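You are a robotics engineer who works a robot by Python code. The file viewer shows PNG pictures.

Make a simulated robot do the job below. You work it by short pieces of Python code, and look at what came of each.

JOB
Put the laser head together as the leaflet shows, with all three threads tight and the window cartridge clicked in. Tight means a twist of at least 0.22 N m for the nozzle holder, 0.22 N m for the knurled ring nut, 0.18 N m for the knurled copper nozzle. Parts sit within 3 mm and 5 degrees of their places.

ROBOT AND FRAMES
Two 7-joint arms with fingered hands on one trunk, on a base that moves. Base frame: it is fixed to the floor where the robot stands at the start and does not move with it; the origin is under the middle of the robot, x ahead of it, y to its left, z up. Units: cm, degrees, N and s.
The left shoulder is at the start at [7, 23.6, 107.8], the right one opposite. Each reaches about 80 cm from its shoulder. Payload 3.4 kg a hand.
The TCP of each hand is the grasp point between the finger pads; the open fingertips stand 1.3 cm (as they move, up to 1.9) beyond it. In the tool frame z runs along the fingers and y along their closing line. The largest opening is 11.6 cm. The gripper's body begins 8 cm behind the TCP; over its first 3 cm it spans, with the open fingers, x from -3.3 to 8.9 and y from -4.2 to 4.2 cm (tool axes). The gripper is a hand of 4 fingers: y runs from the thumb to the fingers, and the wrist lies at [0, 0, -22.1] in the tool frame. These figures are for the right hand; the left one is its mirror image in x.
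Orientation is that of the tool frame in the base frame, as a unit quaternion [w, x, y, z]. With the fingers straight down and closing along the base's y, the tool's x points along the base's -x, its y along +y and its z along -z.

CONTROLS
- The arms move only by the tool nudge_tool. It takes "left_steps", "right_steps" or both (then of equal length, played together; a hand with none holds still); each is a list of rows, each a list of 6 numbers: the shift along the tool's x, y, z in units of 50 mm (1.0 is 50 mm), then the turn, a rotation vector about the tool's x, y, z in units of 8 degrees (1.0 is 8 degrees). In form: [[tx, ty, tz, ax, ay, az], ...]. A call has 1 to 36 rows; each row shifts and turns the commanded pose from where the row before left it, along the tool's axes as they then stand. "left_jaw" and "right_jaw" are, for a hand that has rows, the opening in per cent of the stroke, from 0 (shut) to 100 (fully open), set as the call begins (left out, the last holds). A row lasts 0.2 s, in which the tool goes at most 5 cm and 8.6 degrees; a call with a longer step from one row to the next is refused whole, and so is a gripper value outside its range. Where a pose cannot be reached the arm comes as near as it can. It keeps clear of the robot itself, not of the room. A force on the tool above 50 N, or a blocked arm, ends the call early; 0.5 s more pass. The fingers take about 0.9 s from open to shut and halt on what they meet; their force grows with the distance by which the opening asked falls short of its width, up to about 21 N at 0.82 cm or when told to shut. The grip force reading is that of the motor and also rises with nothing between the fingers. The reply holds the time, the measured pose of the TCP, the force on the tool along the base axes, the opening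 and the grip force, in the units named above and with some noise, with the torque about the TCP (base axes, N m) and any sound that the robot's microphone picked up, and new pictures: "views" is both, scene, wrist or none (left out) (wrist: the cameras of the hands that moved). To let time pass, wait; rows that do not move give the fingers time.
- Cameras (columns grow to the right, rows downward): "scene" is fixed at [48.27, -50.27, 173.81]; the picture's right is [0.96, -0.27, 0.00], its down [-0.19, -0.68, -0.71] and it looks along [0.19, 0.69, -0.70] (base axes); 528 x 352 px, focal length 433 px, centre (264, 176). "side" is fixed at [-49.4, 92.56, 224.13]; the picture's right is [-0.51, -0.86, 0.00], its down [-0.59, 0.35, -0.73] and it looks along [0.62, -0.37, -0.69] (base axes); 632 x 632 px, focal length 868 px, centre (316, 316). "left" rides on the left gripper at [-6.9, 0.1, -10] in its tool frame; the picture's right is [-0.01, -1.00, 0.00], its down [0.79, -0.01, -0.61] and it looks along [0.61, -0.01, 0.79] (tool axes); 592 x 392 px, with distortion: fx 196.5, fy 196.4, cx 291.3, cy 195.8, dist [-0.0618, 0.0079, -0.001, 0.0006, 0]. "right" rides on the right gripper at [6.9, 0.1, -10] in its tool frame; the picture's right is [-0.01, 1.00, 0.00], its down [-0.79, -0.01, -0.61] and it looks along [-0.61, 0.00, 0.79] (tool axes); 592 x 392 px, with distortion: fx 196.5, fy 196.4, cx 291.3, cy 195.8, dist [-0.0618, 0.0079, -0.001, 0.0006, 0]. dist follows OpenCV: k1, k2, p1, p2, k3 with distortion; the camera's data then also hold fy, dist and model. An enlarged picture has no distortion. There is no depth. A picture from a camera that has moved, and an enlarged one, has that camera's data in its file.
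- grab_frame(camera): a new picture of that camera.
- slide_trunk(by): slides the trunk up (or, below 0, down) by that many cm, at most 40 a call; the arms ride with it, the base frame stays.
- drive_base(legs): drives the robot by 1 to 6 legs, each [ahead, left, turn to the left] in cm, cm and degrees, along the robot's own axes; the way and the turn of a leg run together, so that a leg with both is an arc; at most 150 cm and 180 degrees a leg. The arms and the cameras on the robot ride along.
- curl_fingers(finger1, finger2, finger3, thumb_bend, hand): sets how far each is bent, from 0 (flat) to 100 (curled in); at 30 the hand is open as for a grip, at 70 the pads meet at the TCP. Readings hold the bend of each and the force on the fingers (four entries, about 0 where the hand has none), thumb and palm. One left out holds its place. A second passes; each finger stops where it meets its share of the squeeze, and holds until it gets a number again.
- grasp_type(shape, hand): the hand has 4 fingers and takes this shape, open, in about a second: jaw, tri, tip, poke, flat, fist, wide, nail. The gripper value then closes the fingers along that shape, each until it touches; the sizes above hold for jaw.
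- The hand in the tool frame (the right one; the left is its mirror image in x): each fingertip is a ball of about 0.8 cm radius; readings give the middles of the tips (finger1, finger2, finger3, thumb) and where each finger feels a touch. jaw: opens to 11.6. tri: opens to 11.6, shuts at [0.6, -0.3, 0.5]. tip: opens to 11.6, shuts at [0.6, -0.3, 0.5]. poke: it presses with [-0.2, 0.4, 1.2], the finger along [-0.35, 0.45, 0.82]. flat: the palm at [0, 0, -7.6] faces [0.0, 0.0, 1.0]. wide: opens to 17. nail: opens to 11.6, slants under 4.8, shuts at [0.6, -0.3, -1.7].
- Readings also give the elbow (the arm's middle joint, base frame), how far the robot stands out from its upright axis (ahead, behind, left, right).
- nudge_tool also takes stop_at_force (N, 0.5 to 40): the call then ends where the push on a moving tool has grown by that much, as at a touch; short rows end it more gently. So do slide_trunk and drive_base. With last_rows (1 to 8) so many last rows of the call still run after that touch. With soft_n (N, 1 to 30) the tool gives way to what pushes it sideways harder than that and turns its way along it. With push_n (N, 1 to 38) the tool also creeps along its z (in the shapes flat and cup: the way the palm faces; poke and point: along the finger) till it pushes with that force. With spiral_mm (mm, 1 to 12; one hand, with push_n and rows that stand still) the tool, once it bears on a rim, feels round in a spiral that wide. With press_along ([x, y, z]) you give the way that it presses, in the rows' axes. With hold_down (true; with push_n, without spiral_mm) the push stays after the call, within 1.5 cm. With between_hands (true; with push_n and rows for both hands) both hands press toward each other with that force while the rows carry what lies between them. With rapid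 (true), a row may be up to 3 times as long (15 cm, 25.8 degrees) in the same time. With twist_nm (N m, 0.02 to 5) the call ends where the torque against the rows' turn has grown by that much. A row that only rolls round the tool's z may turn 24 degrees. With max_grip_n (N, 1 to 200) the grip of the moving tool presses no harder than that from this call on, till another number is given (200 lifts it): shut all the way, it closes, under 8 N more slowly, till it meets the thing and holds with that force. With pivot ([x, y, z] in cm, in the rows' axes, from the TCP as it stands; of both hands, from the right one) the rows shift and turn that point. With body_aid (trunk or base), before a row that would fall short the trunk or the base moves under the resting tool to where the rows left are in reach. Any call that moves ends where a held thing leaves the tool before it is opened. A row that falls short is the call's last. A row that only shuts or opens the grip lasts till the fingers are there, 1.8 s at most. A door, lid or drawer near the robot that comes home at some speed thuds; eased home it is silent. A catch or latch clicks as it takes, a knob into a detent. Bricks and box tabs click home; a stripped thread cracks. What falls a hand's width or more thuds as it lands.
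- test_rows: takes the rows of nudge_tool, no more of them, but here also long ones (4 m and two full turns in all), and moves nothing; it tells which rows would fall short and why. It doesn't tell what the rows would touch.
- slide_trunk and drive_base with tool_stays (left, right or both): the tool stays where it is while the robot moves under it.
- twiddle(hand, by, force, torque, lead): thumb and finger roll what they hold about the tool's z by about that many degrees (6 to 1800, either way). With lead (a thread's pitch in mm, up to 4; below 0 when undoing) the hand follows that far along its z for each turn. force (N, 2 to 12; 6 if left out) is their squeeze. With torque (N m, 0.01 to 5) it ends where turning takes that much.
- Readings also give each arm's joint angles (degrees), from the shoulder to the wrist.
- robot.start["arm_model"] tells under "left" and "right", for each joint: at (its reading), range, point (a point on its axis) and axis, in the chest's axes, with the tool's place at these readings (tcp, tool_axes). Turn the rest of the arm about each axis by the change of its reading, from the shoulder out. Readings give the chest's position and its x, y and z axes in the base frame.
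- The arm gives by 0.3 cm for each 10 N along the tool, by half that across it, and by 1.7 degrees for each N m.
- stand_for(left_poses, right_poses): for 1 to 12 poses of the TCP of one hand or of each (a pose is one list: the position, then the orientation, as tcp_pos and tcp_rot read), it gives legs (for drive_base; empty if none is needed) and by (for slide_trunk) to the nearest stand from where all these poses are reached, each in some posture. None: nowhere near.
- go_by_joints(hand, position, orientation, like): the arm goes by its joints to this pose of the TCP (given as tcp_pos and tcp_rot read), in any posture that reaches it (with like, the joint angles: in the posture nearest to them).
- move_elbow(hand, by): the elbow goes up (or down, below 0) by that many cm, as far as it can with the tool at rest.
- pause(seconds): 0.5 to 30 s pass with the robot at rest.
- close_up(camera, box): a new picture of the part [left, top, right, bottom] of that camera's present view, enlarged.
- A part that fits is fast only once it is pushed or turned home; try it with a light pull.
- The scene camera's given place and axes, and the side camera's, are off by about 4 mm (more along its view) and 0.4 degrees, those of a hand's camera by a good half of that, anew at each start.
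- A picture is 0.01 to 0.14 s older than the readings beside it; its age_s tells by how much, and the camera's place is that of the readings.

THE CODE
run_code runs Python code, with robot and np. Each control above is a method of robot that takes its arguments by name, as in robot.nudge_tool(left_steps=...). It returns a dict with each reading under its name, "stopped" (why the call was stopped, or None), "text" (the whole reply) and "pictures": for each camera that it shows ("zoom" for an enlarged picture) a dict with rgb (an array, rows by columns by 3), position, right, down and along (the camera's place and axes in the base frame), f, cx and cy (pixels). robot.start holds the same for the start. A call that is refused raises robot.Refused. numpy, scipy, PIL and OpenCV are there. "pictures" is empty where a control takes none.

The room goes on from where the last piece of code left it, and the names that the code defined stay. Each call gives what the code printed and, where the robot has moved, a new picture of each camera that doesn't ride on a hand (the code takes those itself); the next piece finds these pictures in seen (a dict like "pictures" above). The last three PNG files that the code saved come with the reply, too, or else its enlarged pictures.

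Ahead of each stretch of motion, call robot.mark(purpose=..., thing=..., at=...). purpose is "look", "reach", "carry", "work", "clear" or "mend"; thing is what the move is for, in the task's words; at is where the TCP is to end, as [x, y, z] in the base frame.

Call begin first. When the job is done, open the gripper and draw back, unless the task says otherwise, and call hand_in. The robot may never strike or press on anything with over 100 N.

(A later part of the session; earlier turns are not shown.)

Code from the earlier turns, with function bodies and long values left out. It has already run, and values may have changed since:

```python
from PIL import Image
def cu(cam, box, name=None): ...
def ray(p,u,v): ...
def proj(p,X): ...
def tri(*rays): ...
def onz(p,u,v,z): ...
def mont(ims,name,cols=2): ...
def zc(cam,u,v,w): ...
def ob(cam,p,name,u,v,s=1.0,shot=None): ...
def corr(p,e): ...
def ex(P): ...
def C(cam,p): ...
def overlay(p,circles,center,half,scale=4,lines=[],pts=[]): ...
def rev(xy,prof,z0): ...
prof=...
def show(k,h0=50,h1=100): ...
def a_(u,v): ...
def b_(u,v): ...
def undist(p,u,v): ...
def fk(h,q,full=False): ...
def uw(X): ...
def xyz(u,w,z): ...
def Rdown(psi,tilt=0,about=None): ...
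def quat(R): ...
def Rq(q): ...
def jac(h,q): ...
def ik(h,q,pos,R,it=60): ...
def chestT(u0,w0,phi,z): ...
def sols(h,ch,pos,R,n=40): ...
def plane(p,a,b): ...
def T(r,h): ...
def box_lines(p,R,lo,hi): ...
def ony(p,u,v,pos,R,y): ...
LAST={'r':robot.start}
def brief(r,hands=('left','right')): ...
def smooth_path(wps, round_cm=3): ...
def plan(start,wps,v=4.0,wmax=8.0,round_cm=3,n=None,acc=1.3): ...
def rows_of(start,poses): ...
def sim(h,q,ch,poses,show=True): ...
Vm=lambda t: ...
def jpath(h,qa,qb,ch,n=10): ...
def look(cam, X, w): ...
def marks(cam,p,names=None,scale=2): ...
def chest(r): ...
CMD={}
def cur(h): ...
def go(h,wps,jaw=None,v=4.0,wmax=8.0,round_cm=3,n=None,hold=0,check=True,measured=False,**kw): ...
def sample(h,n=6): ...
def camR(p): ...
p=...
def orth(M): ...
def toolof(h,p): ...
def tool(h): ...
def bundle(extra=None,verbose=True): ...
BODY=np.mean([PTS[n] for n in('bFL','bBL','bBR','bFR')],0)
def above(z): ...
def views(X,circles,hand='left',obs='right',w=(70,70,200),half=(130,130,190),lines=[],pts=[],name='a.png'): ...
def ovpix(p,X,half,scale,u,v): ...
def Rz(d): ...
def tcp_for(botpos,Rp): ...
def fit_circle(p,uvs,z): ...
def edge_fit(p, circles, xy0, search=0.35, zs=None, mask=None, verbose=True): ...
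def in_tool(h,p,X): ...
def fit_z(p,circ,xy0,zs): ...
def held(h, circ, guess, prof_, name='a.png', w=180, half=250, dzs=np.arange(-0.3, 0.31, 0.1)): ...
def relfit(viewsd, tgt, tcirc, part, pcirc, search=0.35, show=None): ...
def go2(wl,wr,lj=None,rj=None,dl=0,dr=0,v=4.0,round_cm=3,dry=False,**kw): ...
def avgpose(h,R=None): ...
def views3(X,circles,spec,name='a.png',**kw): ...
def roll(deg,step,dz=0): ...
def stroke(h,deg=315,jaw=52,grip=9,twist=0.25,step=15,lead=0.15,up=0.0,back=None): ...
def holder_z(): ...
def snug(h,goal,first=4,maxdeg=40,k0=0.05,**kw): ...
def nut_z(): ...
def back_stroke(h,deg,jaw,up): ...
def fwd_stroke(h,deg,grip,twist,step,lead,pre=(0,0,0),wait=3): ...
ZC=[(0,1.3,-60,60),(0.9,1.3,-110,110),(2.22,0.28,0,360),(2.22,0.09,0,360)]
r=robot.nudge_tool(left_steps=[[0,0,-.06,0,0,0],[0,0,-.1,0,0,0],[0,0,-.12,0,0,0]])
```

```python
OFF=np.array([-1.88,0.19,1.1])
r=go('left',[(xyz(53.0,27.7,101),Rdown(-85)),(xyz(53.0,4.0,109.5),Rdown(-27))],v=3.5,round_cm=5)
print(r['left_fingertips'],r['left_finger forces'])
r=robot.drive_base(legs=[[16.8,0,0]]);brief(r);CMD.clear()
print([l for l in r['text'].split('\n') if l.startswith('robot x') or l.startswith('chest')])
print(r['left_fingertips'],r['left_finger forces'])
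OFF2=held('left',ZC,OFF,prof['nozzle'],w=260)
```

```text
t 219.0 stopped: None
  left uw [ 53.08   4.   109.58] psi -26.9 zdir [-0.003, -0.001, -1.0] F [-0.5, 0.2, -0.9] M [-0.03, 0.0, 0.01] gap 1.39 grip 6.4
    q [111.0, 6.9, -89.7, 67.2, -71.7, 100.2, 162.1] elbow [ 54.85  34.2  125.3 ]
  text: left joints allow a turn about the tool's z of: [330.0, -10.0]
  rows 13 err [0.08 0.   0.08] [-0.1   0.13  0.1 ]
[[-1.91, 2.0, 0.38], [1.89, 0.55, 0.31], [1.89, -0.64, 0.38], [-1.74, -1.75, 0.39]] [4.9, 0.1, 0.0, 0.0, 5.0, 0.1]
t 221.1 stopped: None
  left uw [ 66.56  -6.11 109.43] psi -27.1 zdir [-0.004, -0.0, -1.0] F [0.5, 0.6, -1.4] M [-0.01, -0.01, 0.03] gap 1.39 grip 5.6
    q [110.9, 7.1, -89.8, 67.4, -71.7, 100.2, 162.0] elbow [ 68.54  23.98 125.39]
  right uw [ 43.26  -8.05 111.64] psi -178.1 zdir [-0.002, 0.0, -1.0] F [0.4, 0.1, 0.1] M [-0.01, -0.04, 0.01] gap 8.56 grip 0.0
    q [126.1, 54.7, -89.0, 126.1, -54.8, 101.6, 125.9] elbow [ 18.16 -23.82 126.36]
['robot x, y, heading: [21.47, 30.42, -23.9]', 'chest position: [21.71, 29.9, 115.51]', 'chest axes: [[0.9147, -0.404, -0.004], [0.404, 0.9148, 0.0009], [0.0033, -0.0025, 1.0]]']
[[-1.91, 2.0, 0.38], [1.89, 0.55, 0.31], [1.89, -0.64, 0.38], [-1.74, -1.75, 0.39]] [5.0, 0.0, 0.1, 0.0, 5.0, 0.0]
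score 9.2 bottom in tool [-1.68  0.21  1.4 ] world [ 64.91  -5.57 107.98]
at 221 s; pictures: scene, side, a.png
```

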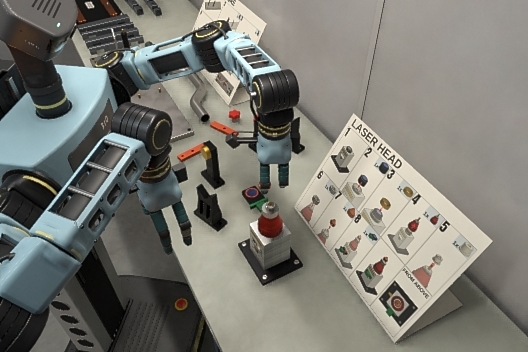

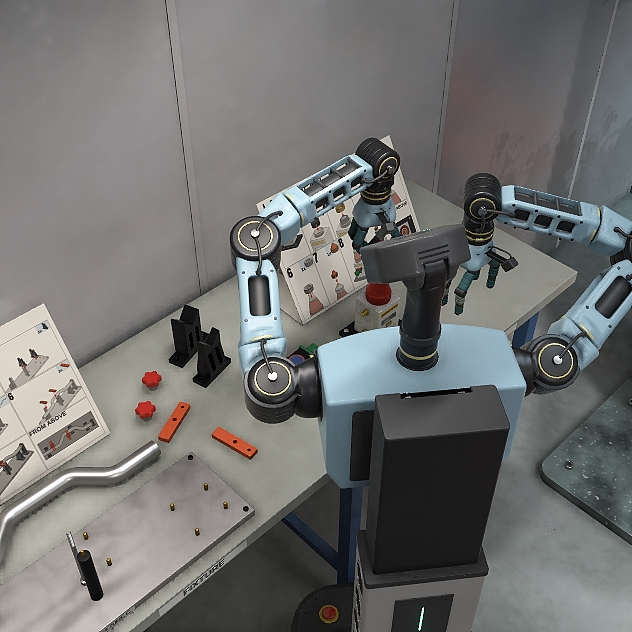

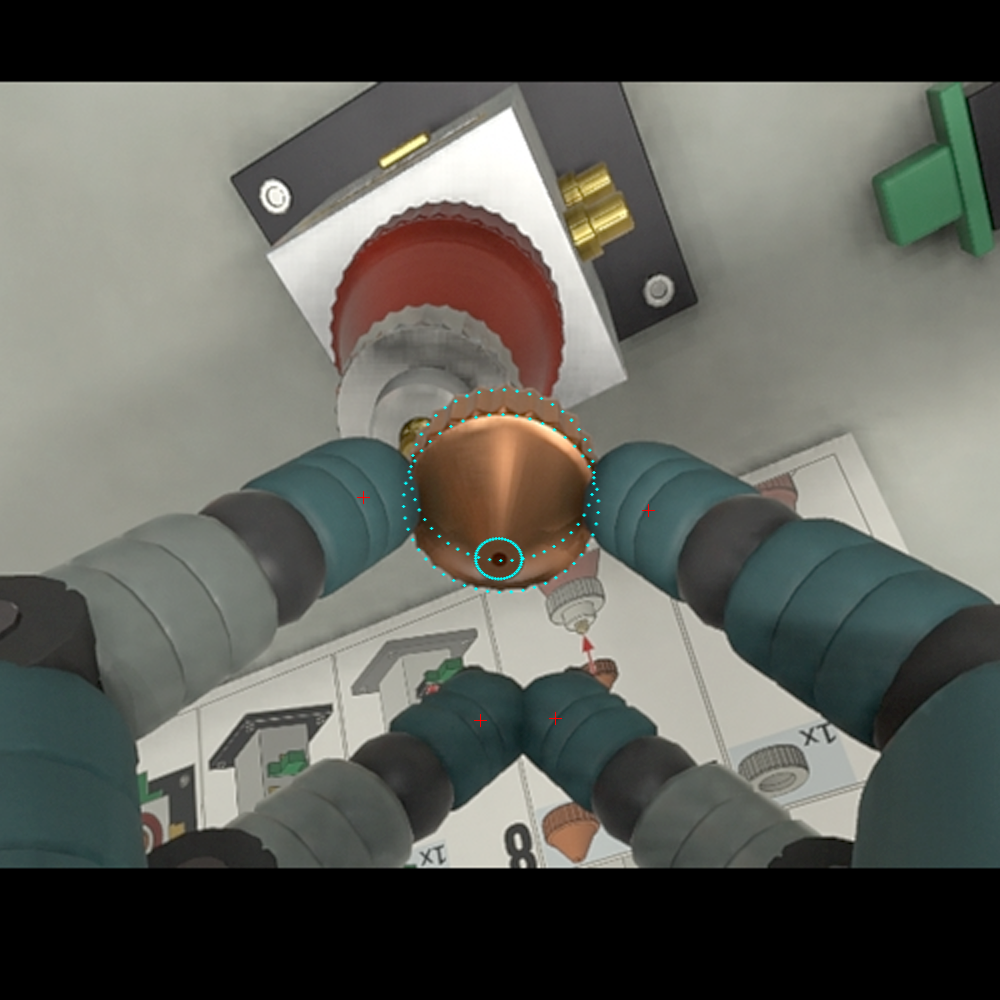

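```python
Rn=Rdown(-27)
bot=np.array([*BODY[:2],105.35])
r=go('left',[(tcp_for(bot+[0,0,1.5],Rn),Rn),(tcp_for(bot,Rn),Rn)],v=1.5,round_cm=1)
P,R=avgpose('left');b=P+R@OFF;print(uw(b))
X=np.array([*BODY[:2],104.8])
V={c:look(c,X,w) for c,w in (('left',170),('right',110),('scene',60))}
ims=[]
for c in V:
    q=C(c,V[c])
    circ=rev(b,prof['nozzle'],b[2])+[(BODY[0],BODY[1],104.27,1.0),(BODY[0],BODY[1],103.22,1.72),(BODY[0],BODY[1],104.92,.38)]
    ims.append(overlay(q,circ,X,250,1.4))
mont(ims,'a.png',3)
```

```text
t 222.4 stopped: None
  left uw [ 66.91  -8.38 106.54] psi -27.1 zdir [0.003, -0.003, -1.0] F [0.3, -0.1, -0.6] M [-0.01, -0.02, -0.02] gap 1.39 grip 6.6
    q [108.0, 3.1, -91.8, 62.0, -73.9, 97.4, 159.8] elbow [ 67.39  22.04 124.22]
  text: left joints allow a turn about the tool's z of: [330.0, -10.0]
  rows 5 err [-0.04 -0.08  0.09] [-0.14 -0.21 -0.13]
[ 65.12  -7.65 105.34]
at 222 s; pictures: scene, side
```

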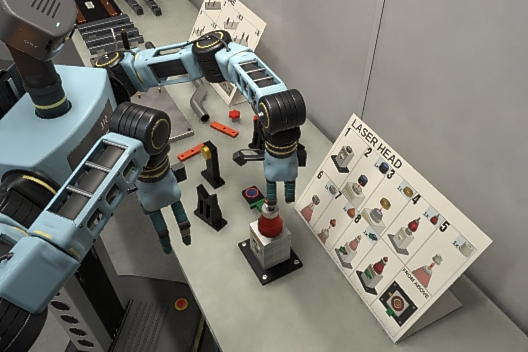

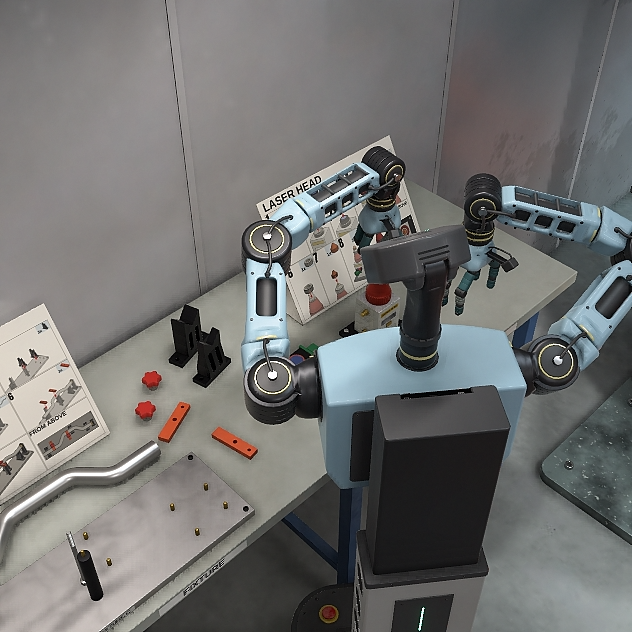

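```python
print([i.shape for i in ims])
for i,im in enumerate(ims): Image.fromarray(im).save(f'v{i}.png')
```

```text
[(700, 700, 3), (700, 700, 3), (700, 700, 3)]
at 222 s; pictures: v0.png, v1.png, v2.png
```

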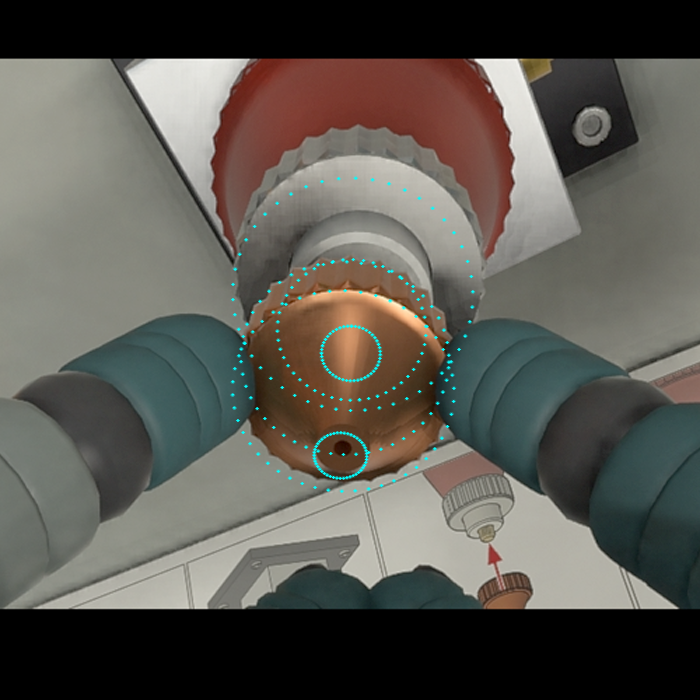

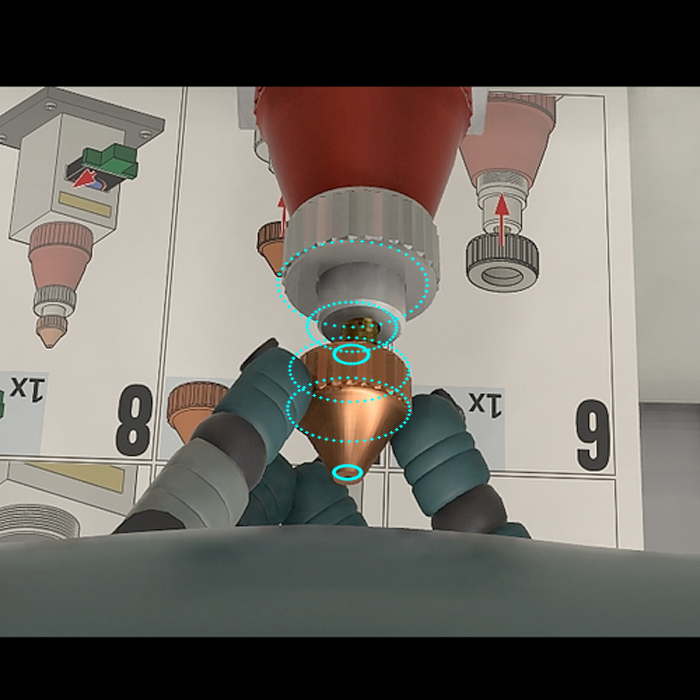

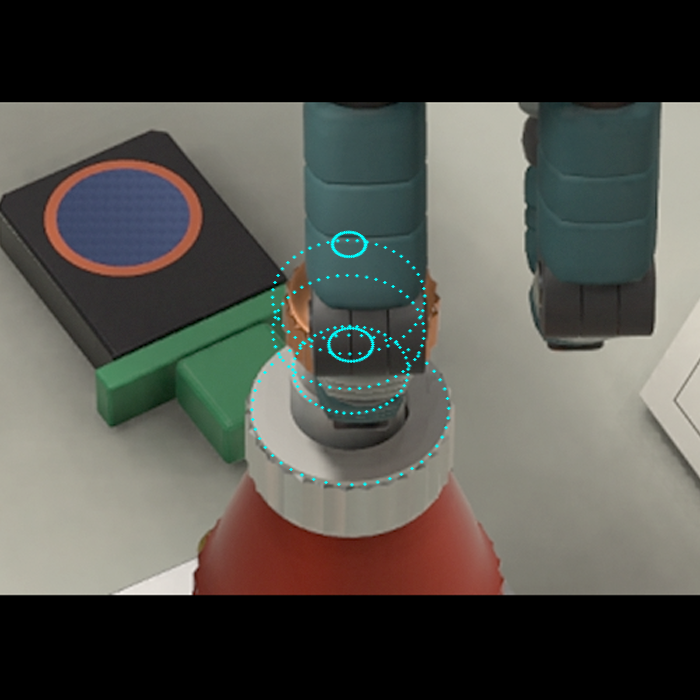

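```python
tgt=np.array([*BODY[:2],103.22])
tc={'left':[(0,1.72,-90,90),(1.05,0.9,-55,55),(0,1.03,-55,55)],'right':[(0,1.72,-120,120),(1.05,0.9,-110,110),(0,1.03,-80,80)]}
pc={'left':ZC,'right':[(0,1.3,-70,70),(0.9,1.3,-70,70),(2.22,.28,0,360)]}
for k in range(2):
    V={c:look(c,X,w) for c,w in (('left',170),('right',80))}
    d=relfit(V,tgt,tc,b,pc,search=0.5,show=230)
```

```text
left target [64.98 -7.39] part [65.5  -7.24] rel [0.52 0.15 2.12]
right target [65.25 -7.41] part [65.33 -7.62] rel [ 0.08 -0.21  2.12]
part - target [ 0.78 -0.08  1.7 ] [0.13 0.13]
left target [64.98 -7.39] part [65.5  -7.24] rel [0.52 0.15 2.12]
right target [65.25 -7.41] part [65.33 -7.62] rel [ 0.08 -0.21  2.12]
part - target [ 0.78 -0.08  1.7 ] [0.13 0.13]
at 222 s; pictures: a.png
```

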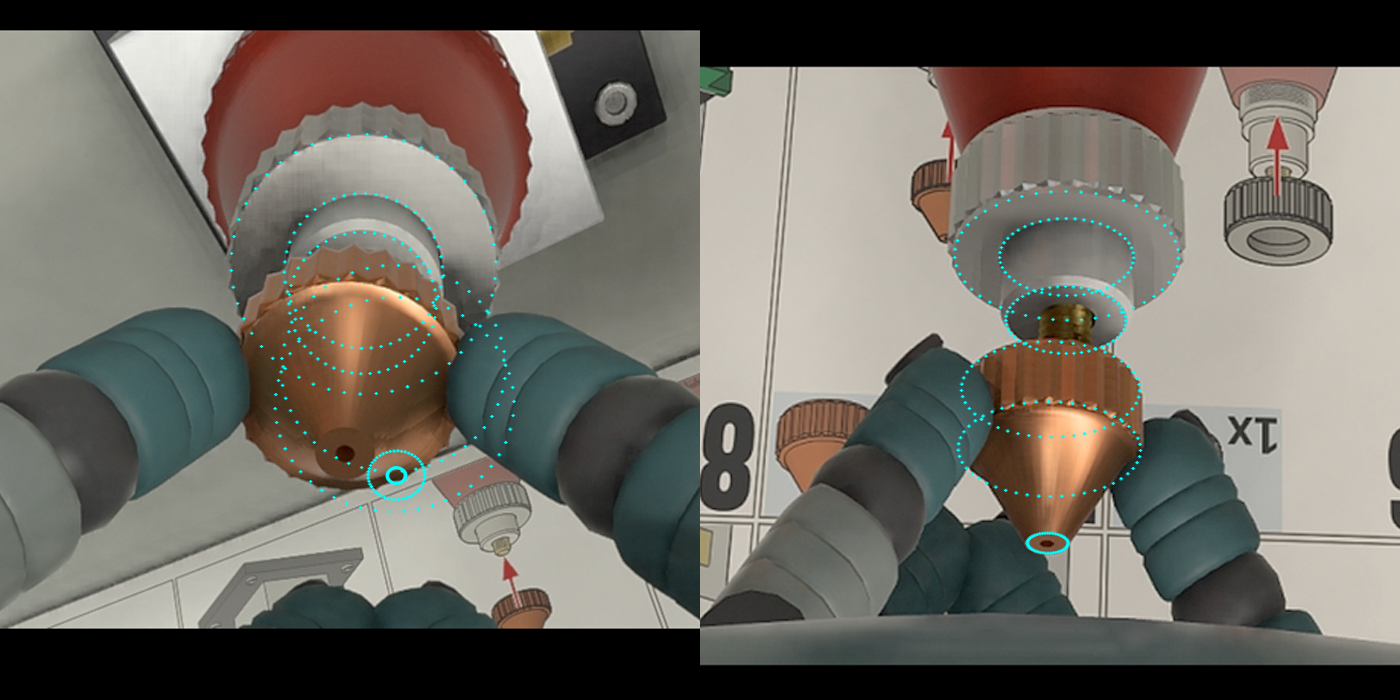

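```python
def relnoz(show=230):
    V={c:look(c,X,w) for c,w in (('left',170),('right',80))}
    P,R=toolof('left',V['left']);bl=P+R@OFF
    rays=[];ims=[]
    for cam,guess,srch in (('left',bl,0.08),('right',bl,0.4)):
        q=C(cam,V[cam])
        t=edge_fit(q,[(tgt[2]+z,r_,a,b_) for z,r_,a,b_ in tc[cam]],tgt,0.5,verbose=False)
        m=edge_fit(q,[(guess[2]+z,r_,a,b_) for z,r_,a,b_ in pc[cam]],guess,srch,verbose=False)
        Xp=np.array([*m,guess[2]+1]);d=Xp-q['position'];d/=np.linalg.norm(d)
        rel=np.array([*(m-t),guess[2]-tgt[2]]);rays.append((rel,d));print(cam,'target',uw(t)[:2],'part',uw(m)[:2],'rel',uw(rel))
        ims.append(overlay(q,[(t[0],t[1],tgt[2]+c[0],c[1]) for c in tc[cam]]+[(m[0],m[1],guess[2]+c[0],c[1]) for c in pc[cam]],(tgt+guess)/2+[0,0,.5],show,350/show))
    mont(ims,'b.png',2);Xr,e=tri(*rays);print('part-target',uw(Xr),e);return Xr,rays
d,rays=relnoz()
```

```text
left target [64.98 -7.39] part [65.1  -7.61] rel [ 0.12 -0.22  2.02]
right target [65.25 -7.41] part [65.52 -7.63] rel [ 0.27 -0.22  2.02]
part-target [ 0.08 -0.21  2.12] [np.float64(0.009820956331209404), np.float64(0.009820956331209447)]
at 222 s; pictures: b.png
```

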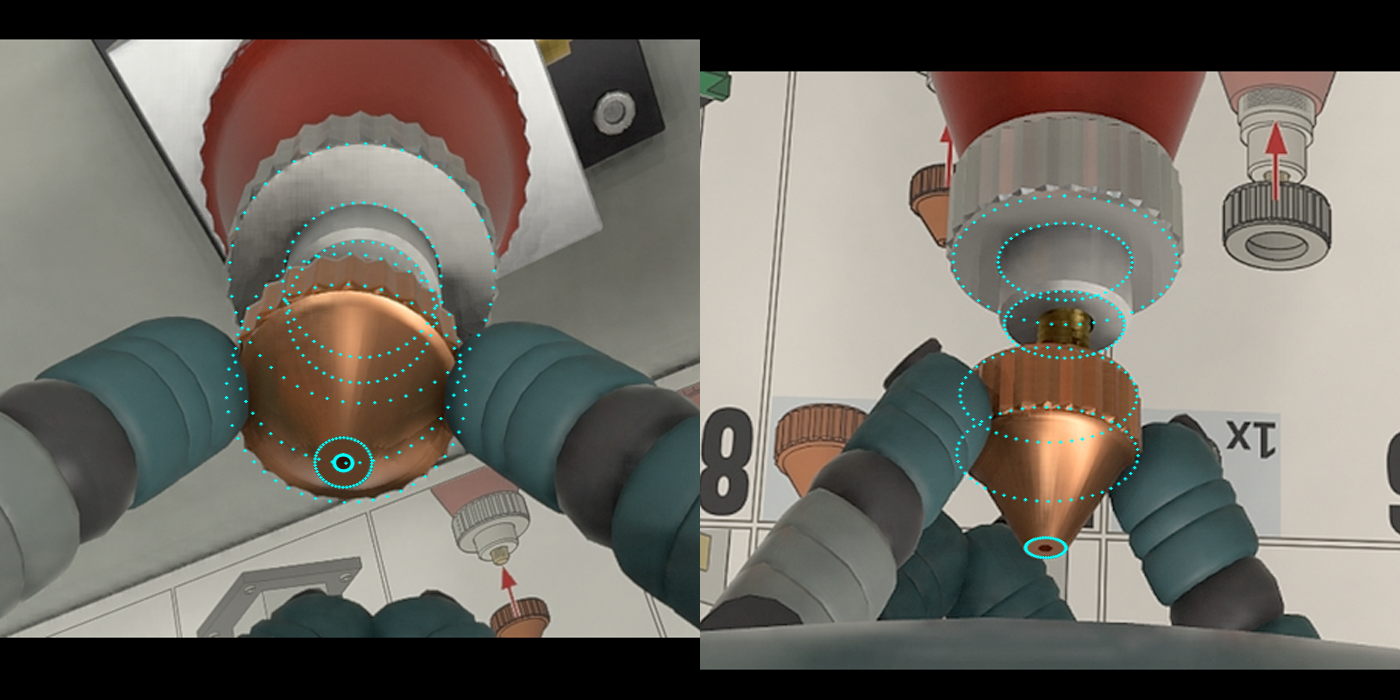

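```python
Rn=CMD['left'][1];dl=Rn.T@np.array([-d[0],-d[1],0])/5
rows=[[float(dl[0]),float(dl[1]),0.02,0,0,0],[0,0,.02,0,0,0]]+[[0,0,.025,0,0,0]]*7
r=robot.nudge_tool(left_steps=rows,stop_at_force=2.5);brief(r,('left',));CMD.clear()
print(r['left_fingertips'],r['left_finger forces'])
d,rays=relnoz()
```

```text
t 224.5 stopped: stopped in row 8 (left hand): the force on the tool changed by as much as was asked; the commanded pose now lies on the row's line, as far along as the tool got
  left uw [ 66.8   -8.22 105.9 ] psi -27.1 zdir [0.003, -0.003, -1.0] F [0.4, -0.4, -0.4] M [-0.02, 0.02, 0.01] gap 1.39 grip 6.2
    q [107.5, 3.8, -92.1, 63.6, -74.1, 96.7, 160.5] elbow [ 67.92  22.06 123.7 ]
  text: left joints allow a turn about the tool's z of: [330.0, -10.0] | stopped in row 8 (left hand): the force on the tool changed by as much as was asked; the commanded pose now lies on the row's line, as far along as the tool got
[[-1.91, 2.0, 0.38], [1.89, 0.55, 0.31], [1.89, -0.64, 0.38], [-1.74, -1.75, 0.39]] [5.2, 0.0, 0.0, 0.0, 5.8, 0.0]
left target [65.45 -7.36] part [65.14 -7.39] rel [-0.31 -0.04  1.65]
right target [65.02 -7.5 ] part [64.97 -7.42] rel [-0.04  0.08  1.65]
part-target [-0.42  0.05  1.87] [np.float64(0.02924524012908736), np.float64(0.029245240129087326)]
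at 225 s; pictures: scene, side, b.png
```

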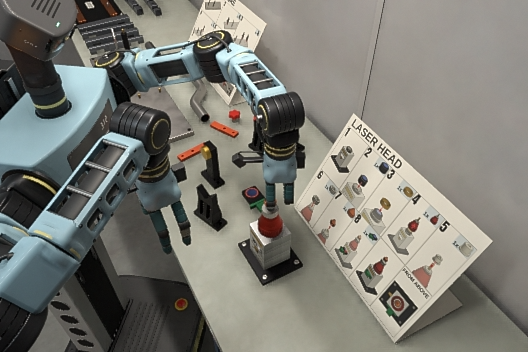

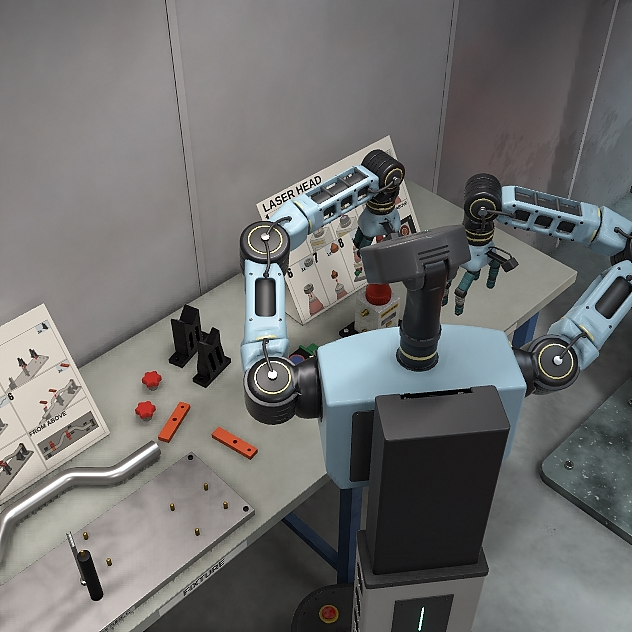

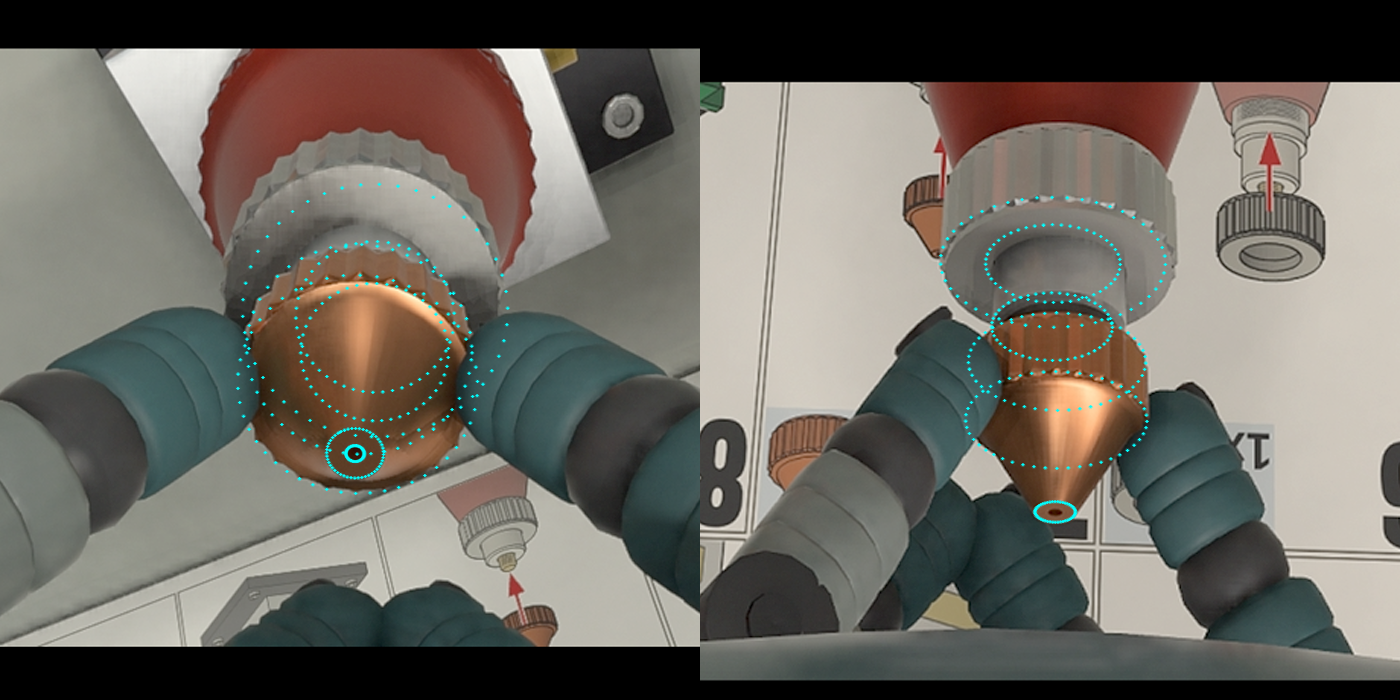

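```python
tc={'left':[(0,1.72,-75,75),(0,1.03,-40,40)],'right':[(0,1.72,-120,120),(0,1.03,-80,80)]}
tgt=np.array([*BODY[:2],103.22])
def relnoz(show=230,t0={'left':(65.1,-7.45),'right':(65.25,-7.41)},s=0.25):
    V={c:look(c,X,w) for c,w in (('left',170),('right',70))}
    P,R=toolof('left',V['left']);bl=P+R@OFF
    rays=[];ims=[]
    for cam,guess,srch in (('left',bl,0.08),('right',bl,0.4)):
        q=C(cam,V[cam])
        t=edge_fit(q,[(tgt[2]+z,r_,a,b_) for z,r_,a,b_ in tc[cam]],xyz(*t0[cam],0),s,verbose=False)
        m=edge_fit(q,[(guess[2]+z,r_,a,b_) for z,r_,a,b_ in pc[cam]],guess,srch,verbose=False)
        Xp=np.array([*m,guess[2]+1]);d=Xp-q['position'];d/=np.linalg.norm(d)
        rel=np.array([*(m-t),guess[2]-tgt[2]]);rays.append((rel,d));print(cam,'target',uw(t)[:2],'part',uw(m)[:2],'rel',uw(rel))
        ims.append(overlay(q,[(t[0],t[1],tgt[2]+c[0],c[1]) for c in tc[cam]]+[(m[0],m[1],guess[2]+c[0],c[1]) for c in pc[cam]],(tgt+guess)/2+[0,0,.5],show,350/show))
    mont(ims,'b.png',2);Xr,e=tri(*rays);print('part-target',uw(Xr),e);return Xr,V
d,V=relnoz()
Image.fromarray(V['right']['rgb'][::-1,::-1]).resize((1184,784),Image.LANCZOS).save('c.png')
```

```text
left target [65.17 -7.4 ] part [65.14 -7.39] rel [-0.03  0.01  1.65]
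right target [65.27 -7.42] part [64.99 -7.43] rel [-0.29 -0.01  1.65]
part-target [ 0.04 -0.02  1.47] [np.float64(0.015774570147884897), np.float64(0.015774570147884883)]
at 225 s; pictures: b.png, c.png
```

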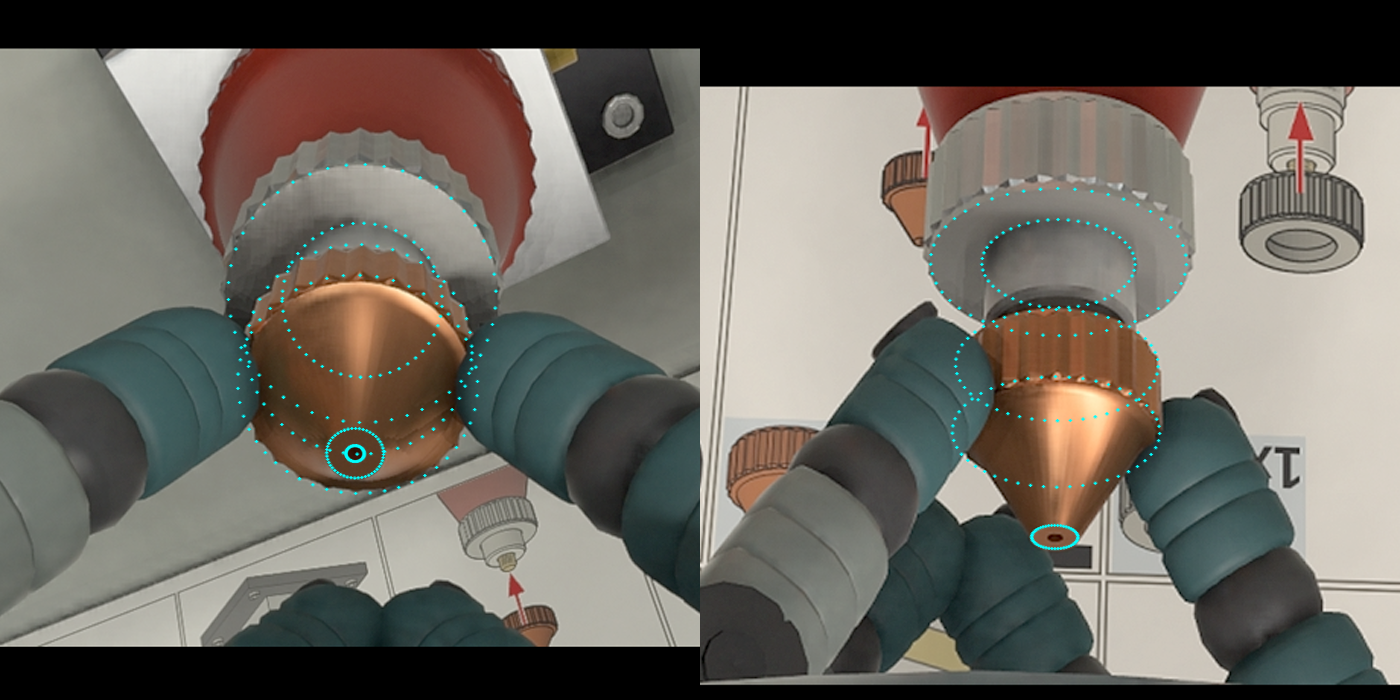

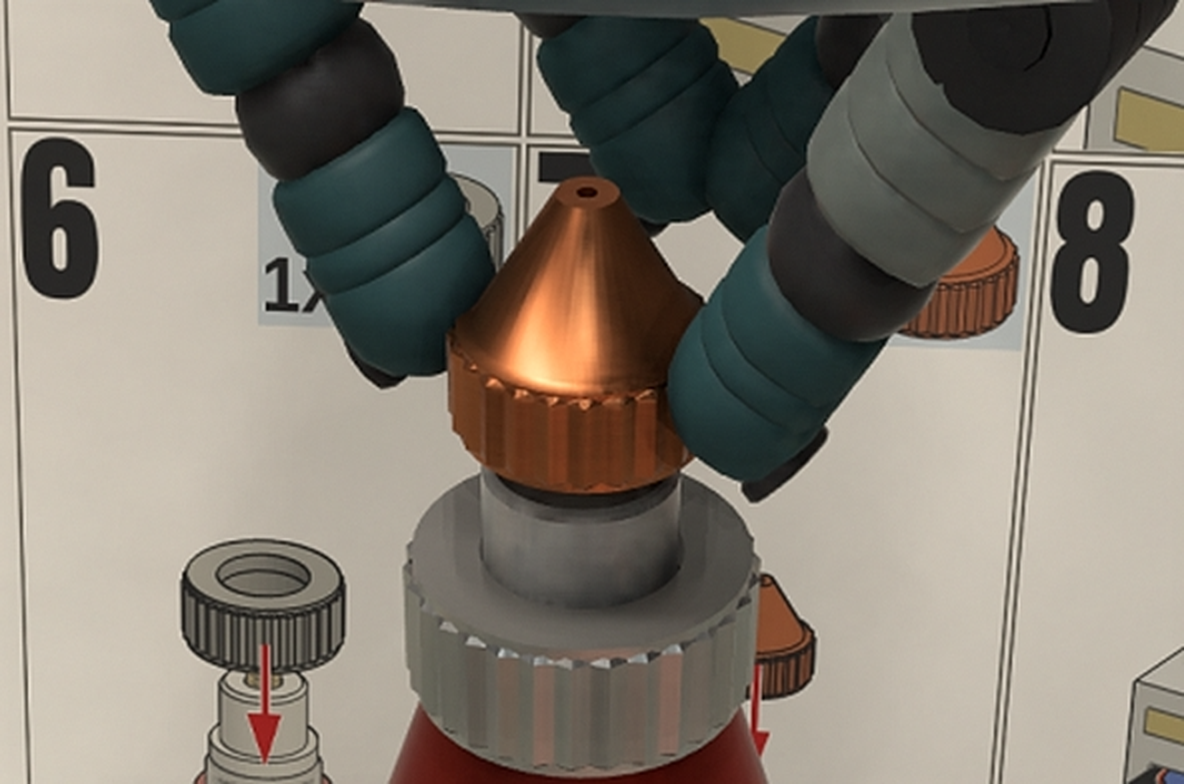

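```python
robot.mark(purpose='work',thing='knurled copper nozzle',at=[float(x) for x in xyz(66.8,-8.2,105.6)])
PV=[-1.88,0.19,0.0]
def maxis(r,h='left',pv=None):
    p,R=T(r,h);pv=np.array(PV if pv is None else pv);F=np.array(r[h+'_ft_force']);M=np.array(r[h+'_moment'])
    return float(M[2]+np.cross(-(R@pv)/100,F)[2])
def axpos(r,h='left'):
    p,R=T(r,h);return uw(p+R@np.array(PV))
print('before',maxis(LAST['r']),axpos(LAST['r']))
rows=roll(315,15)
print(robot.test_rows(left_steps=rows,pivot=PV)['text'])
```

```text
before 0.0035686964518108766 [ 65.04  -7.53 105.89]
every row is in reach
left fingertips at the last pose, as now bent (base frame): [[65.9, 6.3, 105.5], [68.4, 9.5, 105.6], [67.8, 10.6, 105.6], [64.1, 9.5, 105.5]]
at 225 s; pictures: scene, side
```

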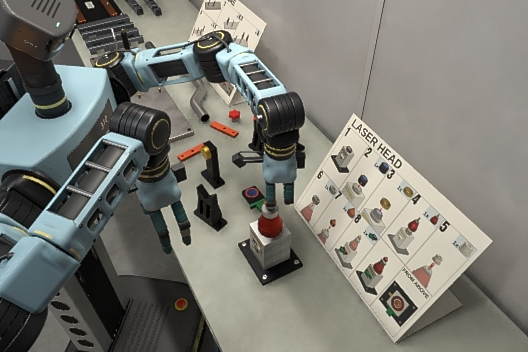

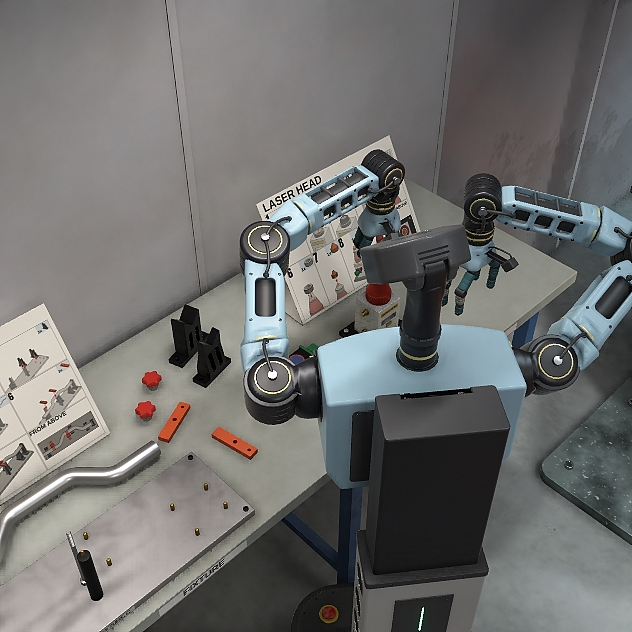

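```python
r=robot.nudge_tool(left_steps=roll(165,12),pivot=PV,push_n=2.5,twist_nm=0.2);brief(r,('left',))
print('Maxis',maxis(r),axpos(r),r['left_fingertips'],r['left_finger forces'])
p=look('right',X,70);Image.fromarray(p['rgb'][::-1,::-1]).resize((1184,784),Image.LANCZOS).save('c.png')
```

```text
Traceback (most recent call last):
  File "code102", line 2, in <module>
    r=robot.nudge_tool(left_steps=roll(165,12),pivot=PV,push_n=2.5,twist_nm=0.2);brief(r,('left',))
Refused: row 1 steps farther than a row can; nothing moved
at 225 s; pictures: scene, side
```

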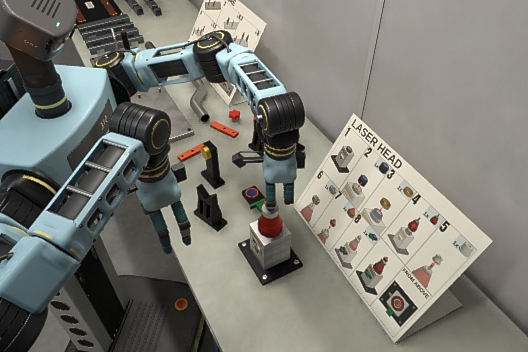

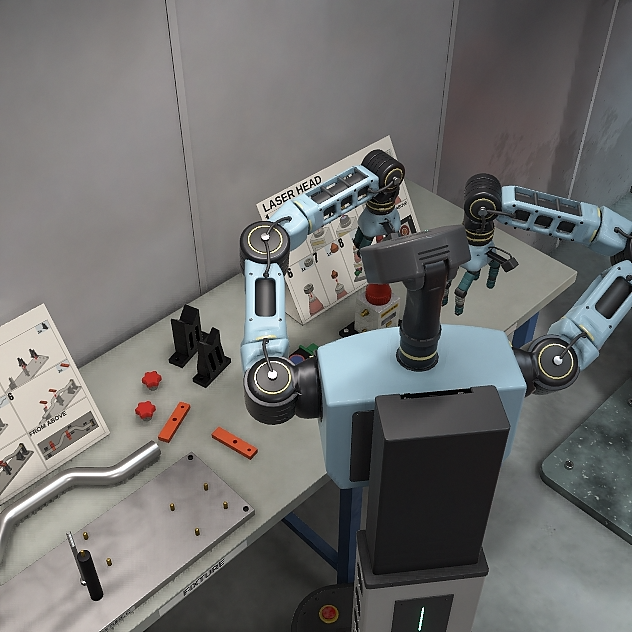

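```python
r=robot.nudge_tool(left_steps=roll(165,8.4),pivot=PV,push_n=2.5,twist_nm=0.2);brief(r,('left',))
print('Maxis',maxis(r),axpos(r),r['left_fingertips'],r['left_finger forces'])
p=look('right',X,70);Image.fromarray(p['rgb'][::-1,::-1]).resize((1184,784),Image.LANCZOS).save('c.png')
```

```text
t 229.2 stopped: None
  left uw [ 63.32  -7.18 105.82] psi 168.0 zdir [0.004, 0.001, -1.0] F [4.0, 2.1, 2.3] M [0.04, -0.07, 0.04] gap 1.38 grip 5.3
    q [102.6, 4.6, -83.5, 71.9, -80.5, 100.8, 4.1] elbow [ 68.35  22.36 122.02]
  text: left joints allow a turn about the tool's z of: [170.0, -170.0]
Maxis 0.010029472728563443 [ 65.2   -7.38 105.83] [[-1.91, 2.0, 0.38], [1.89, 0.55, 0.31], [1.89, -0.64, 0.38], [-1.89, -1.66, 0.45]] [6.1, 0.0, 0.0, 0.0, 5.4, 0.0]
at 229 s; pictures: scene, side, c.png
```

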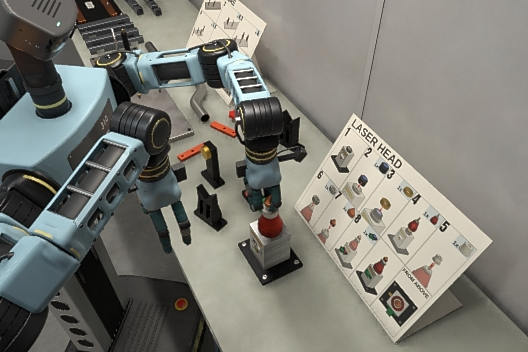

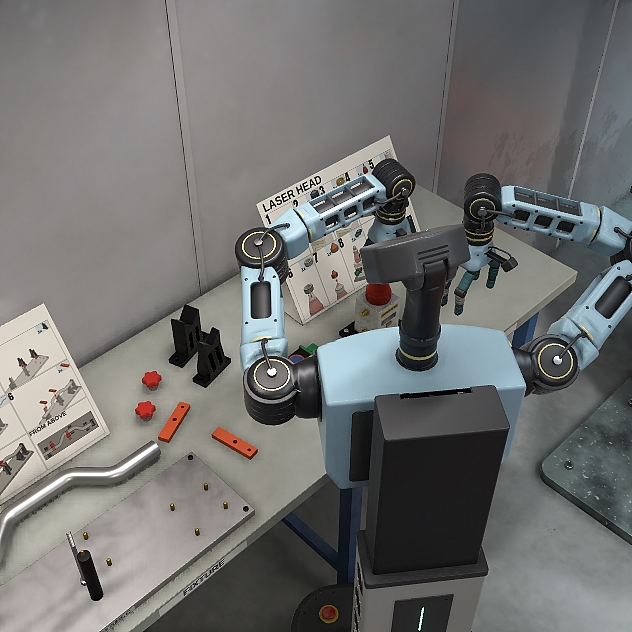

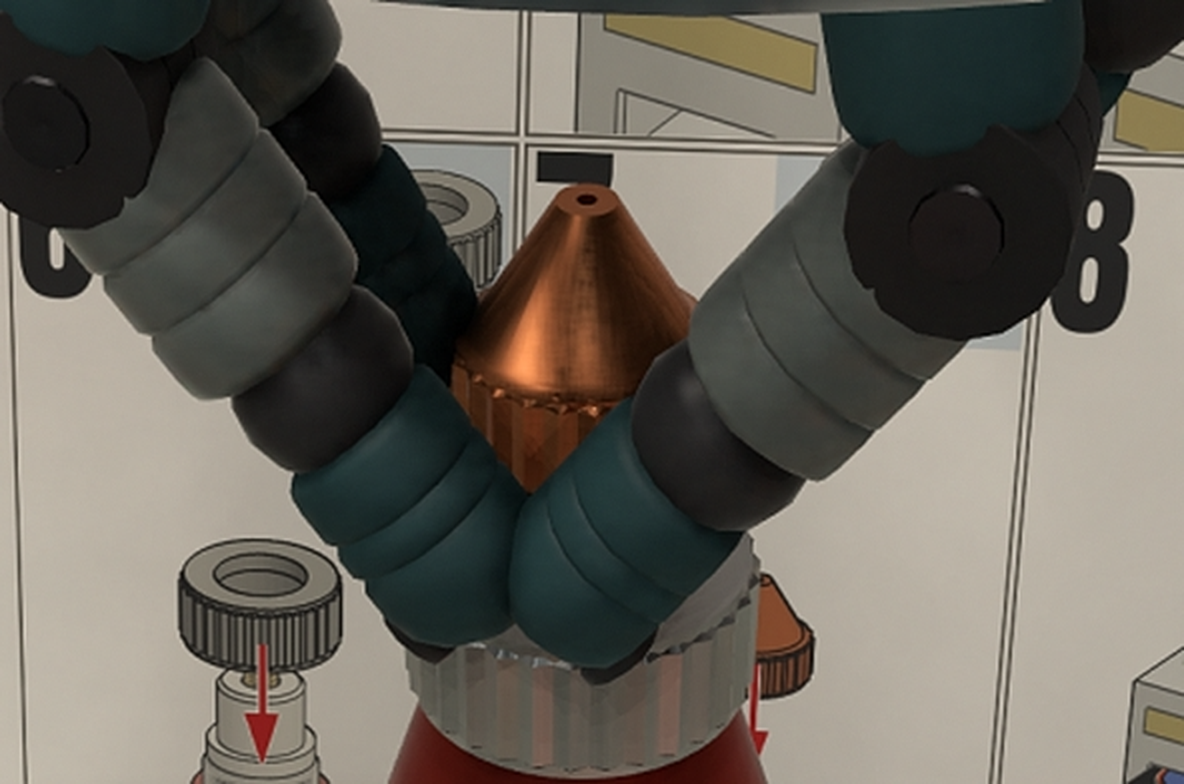

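```python
def ease(r,h='left',k=0.02):
    p,R=T(r,h);F=np.array(r[h+'_ft_force']);F[2]=0;d=R.T@F*k;return [float(d[0]/5),float(d[1]/5),0,0,0,0]
PV=[-1.92,0.2,0.0]
rows=roll(160,8.4);e=ease(r);rows[0]=[a+b for a,b in zip(rows[0],e)]
r=robot.nudge_tool(left_steps=rows,pivot=PV,push_n=2,twist_nm=0.2);brief(r,('left',));TURN=325
print('Maxis',maxis(r),axpos(r),r['left_fingertips'],r['left_finger forces'])
p=look('right',X,70);Image.fromarray(p['rgb'][::-1,::-1]).resize((1184,784),Image.LANCZOS).save('c.png')
off=held('left',ZC,OFF,prof['nozzle'],w=170,name='a.png')
```

```text
t 233.8 stopped: None
  left uw [ 67.1   -6.97 105.74] psi 8.1 zdir [-0.002, -0.004, -1.0] F [1.2, -0.9, 1.1] M [-0.03, 0.02, 0.04] gap 1.38 grip 6.3
    q [99.0, 6.2, -79.3, 67.9, -86.0, 103.8, -161.6] elbow [ 69.09  22.84 120.12]
  text: left joints allow a turn about the tool's z of: [10.0, -330.0]
Maxis 0.013920588915864875 [ 65.23  -7.44 105.75] [[-1.88, 2.1, 0.37], [1.89, 0.55, 0.31], [1.89, -0.64, 0.38], [-1.96, -1.65, 0.44]] [5.7, 0.0, 0.0, 0.0, 5.4, 0.0]
score 8.8 bottom in tool [-1.96  0.24  1.  ] world [ 65.14  -7.45 104.61]
at 234 s; pictures: scene, side, c.png, a.png
```

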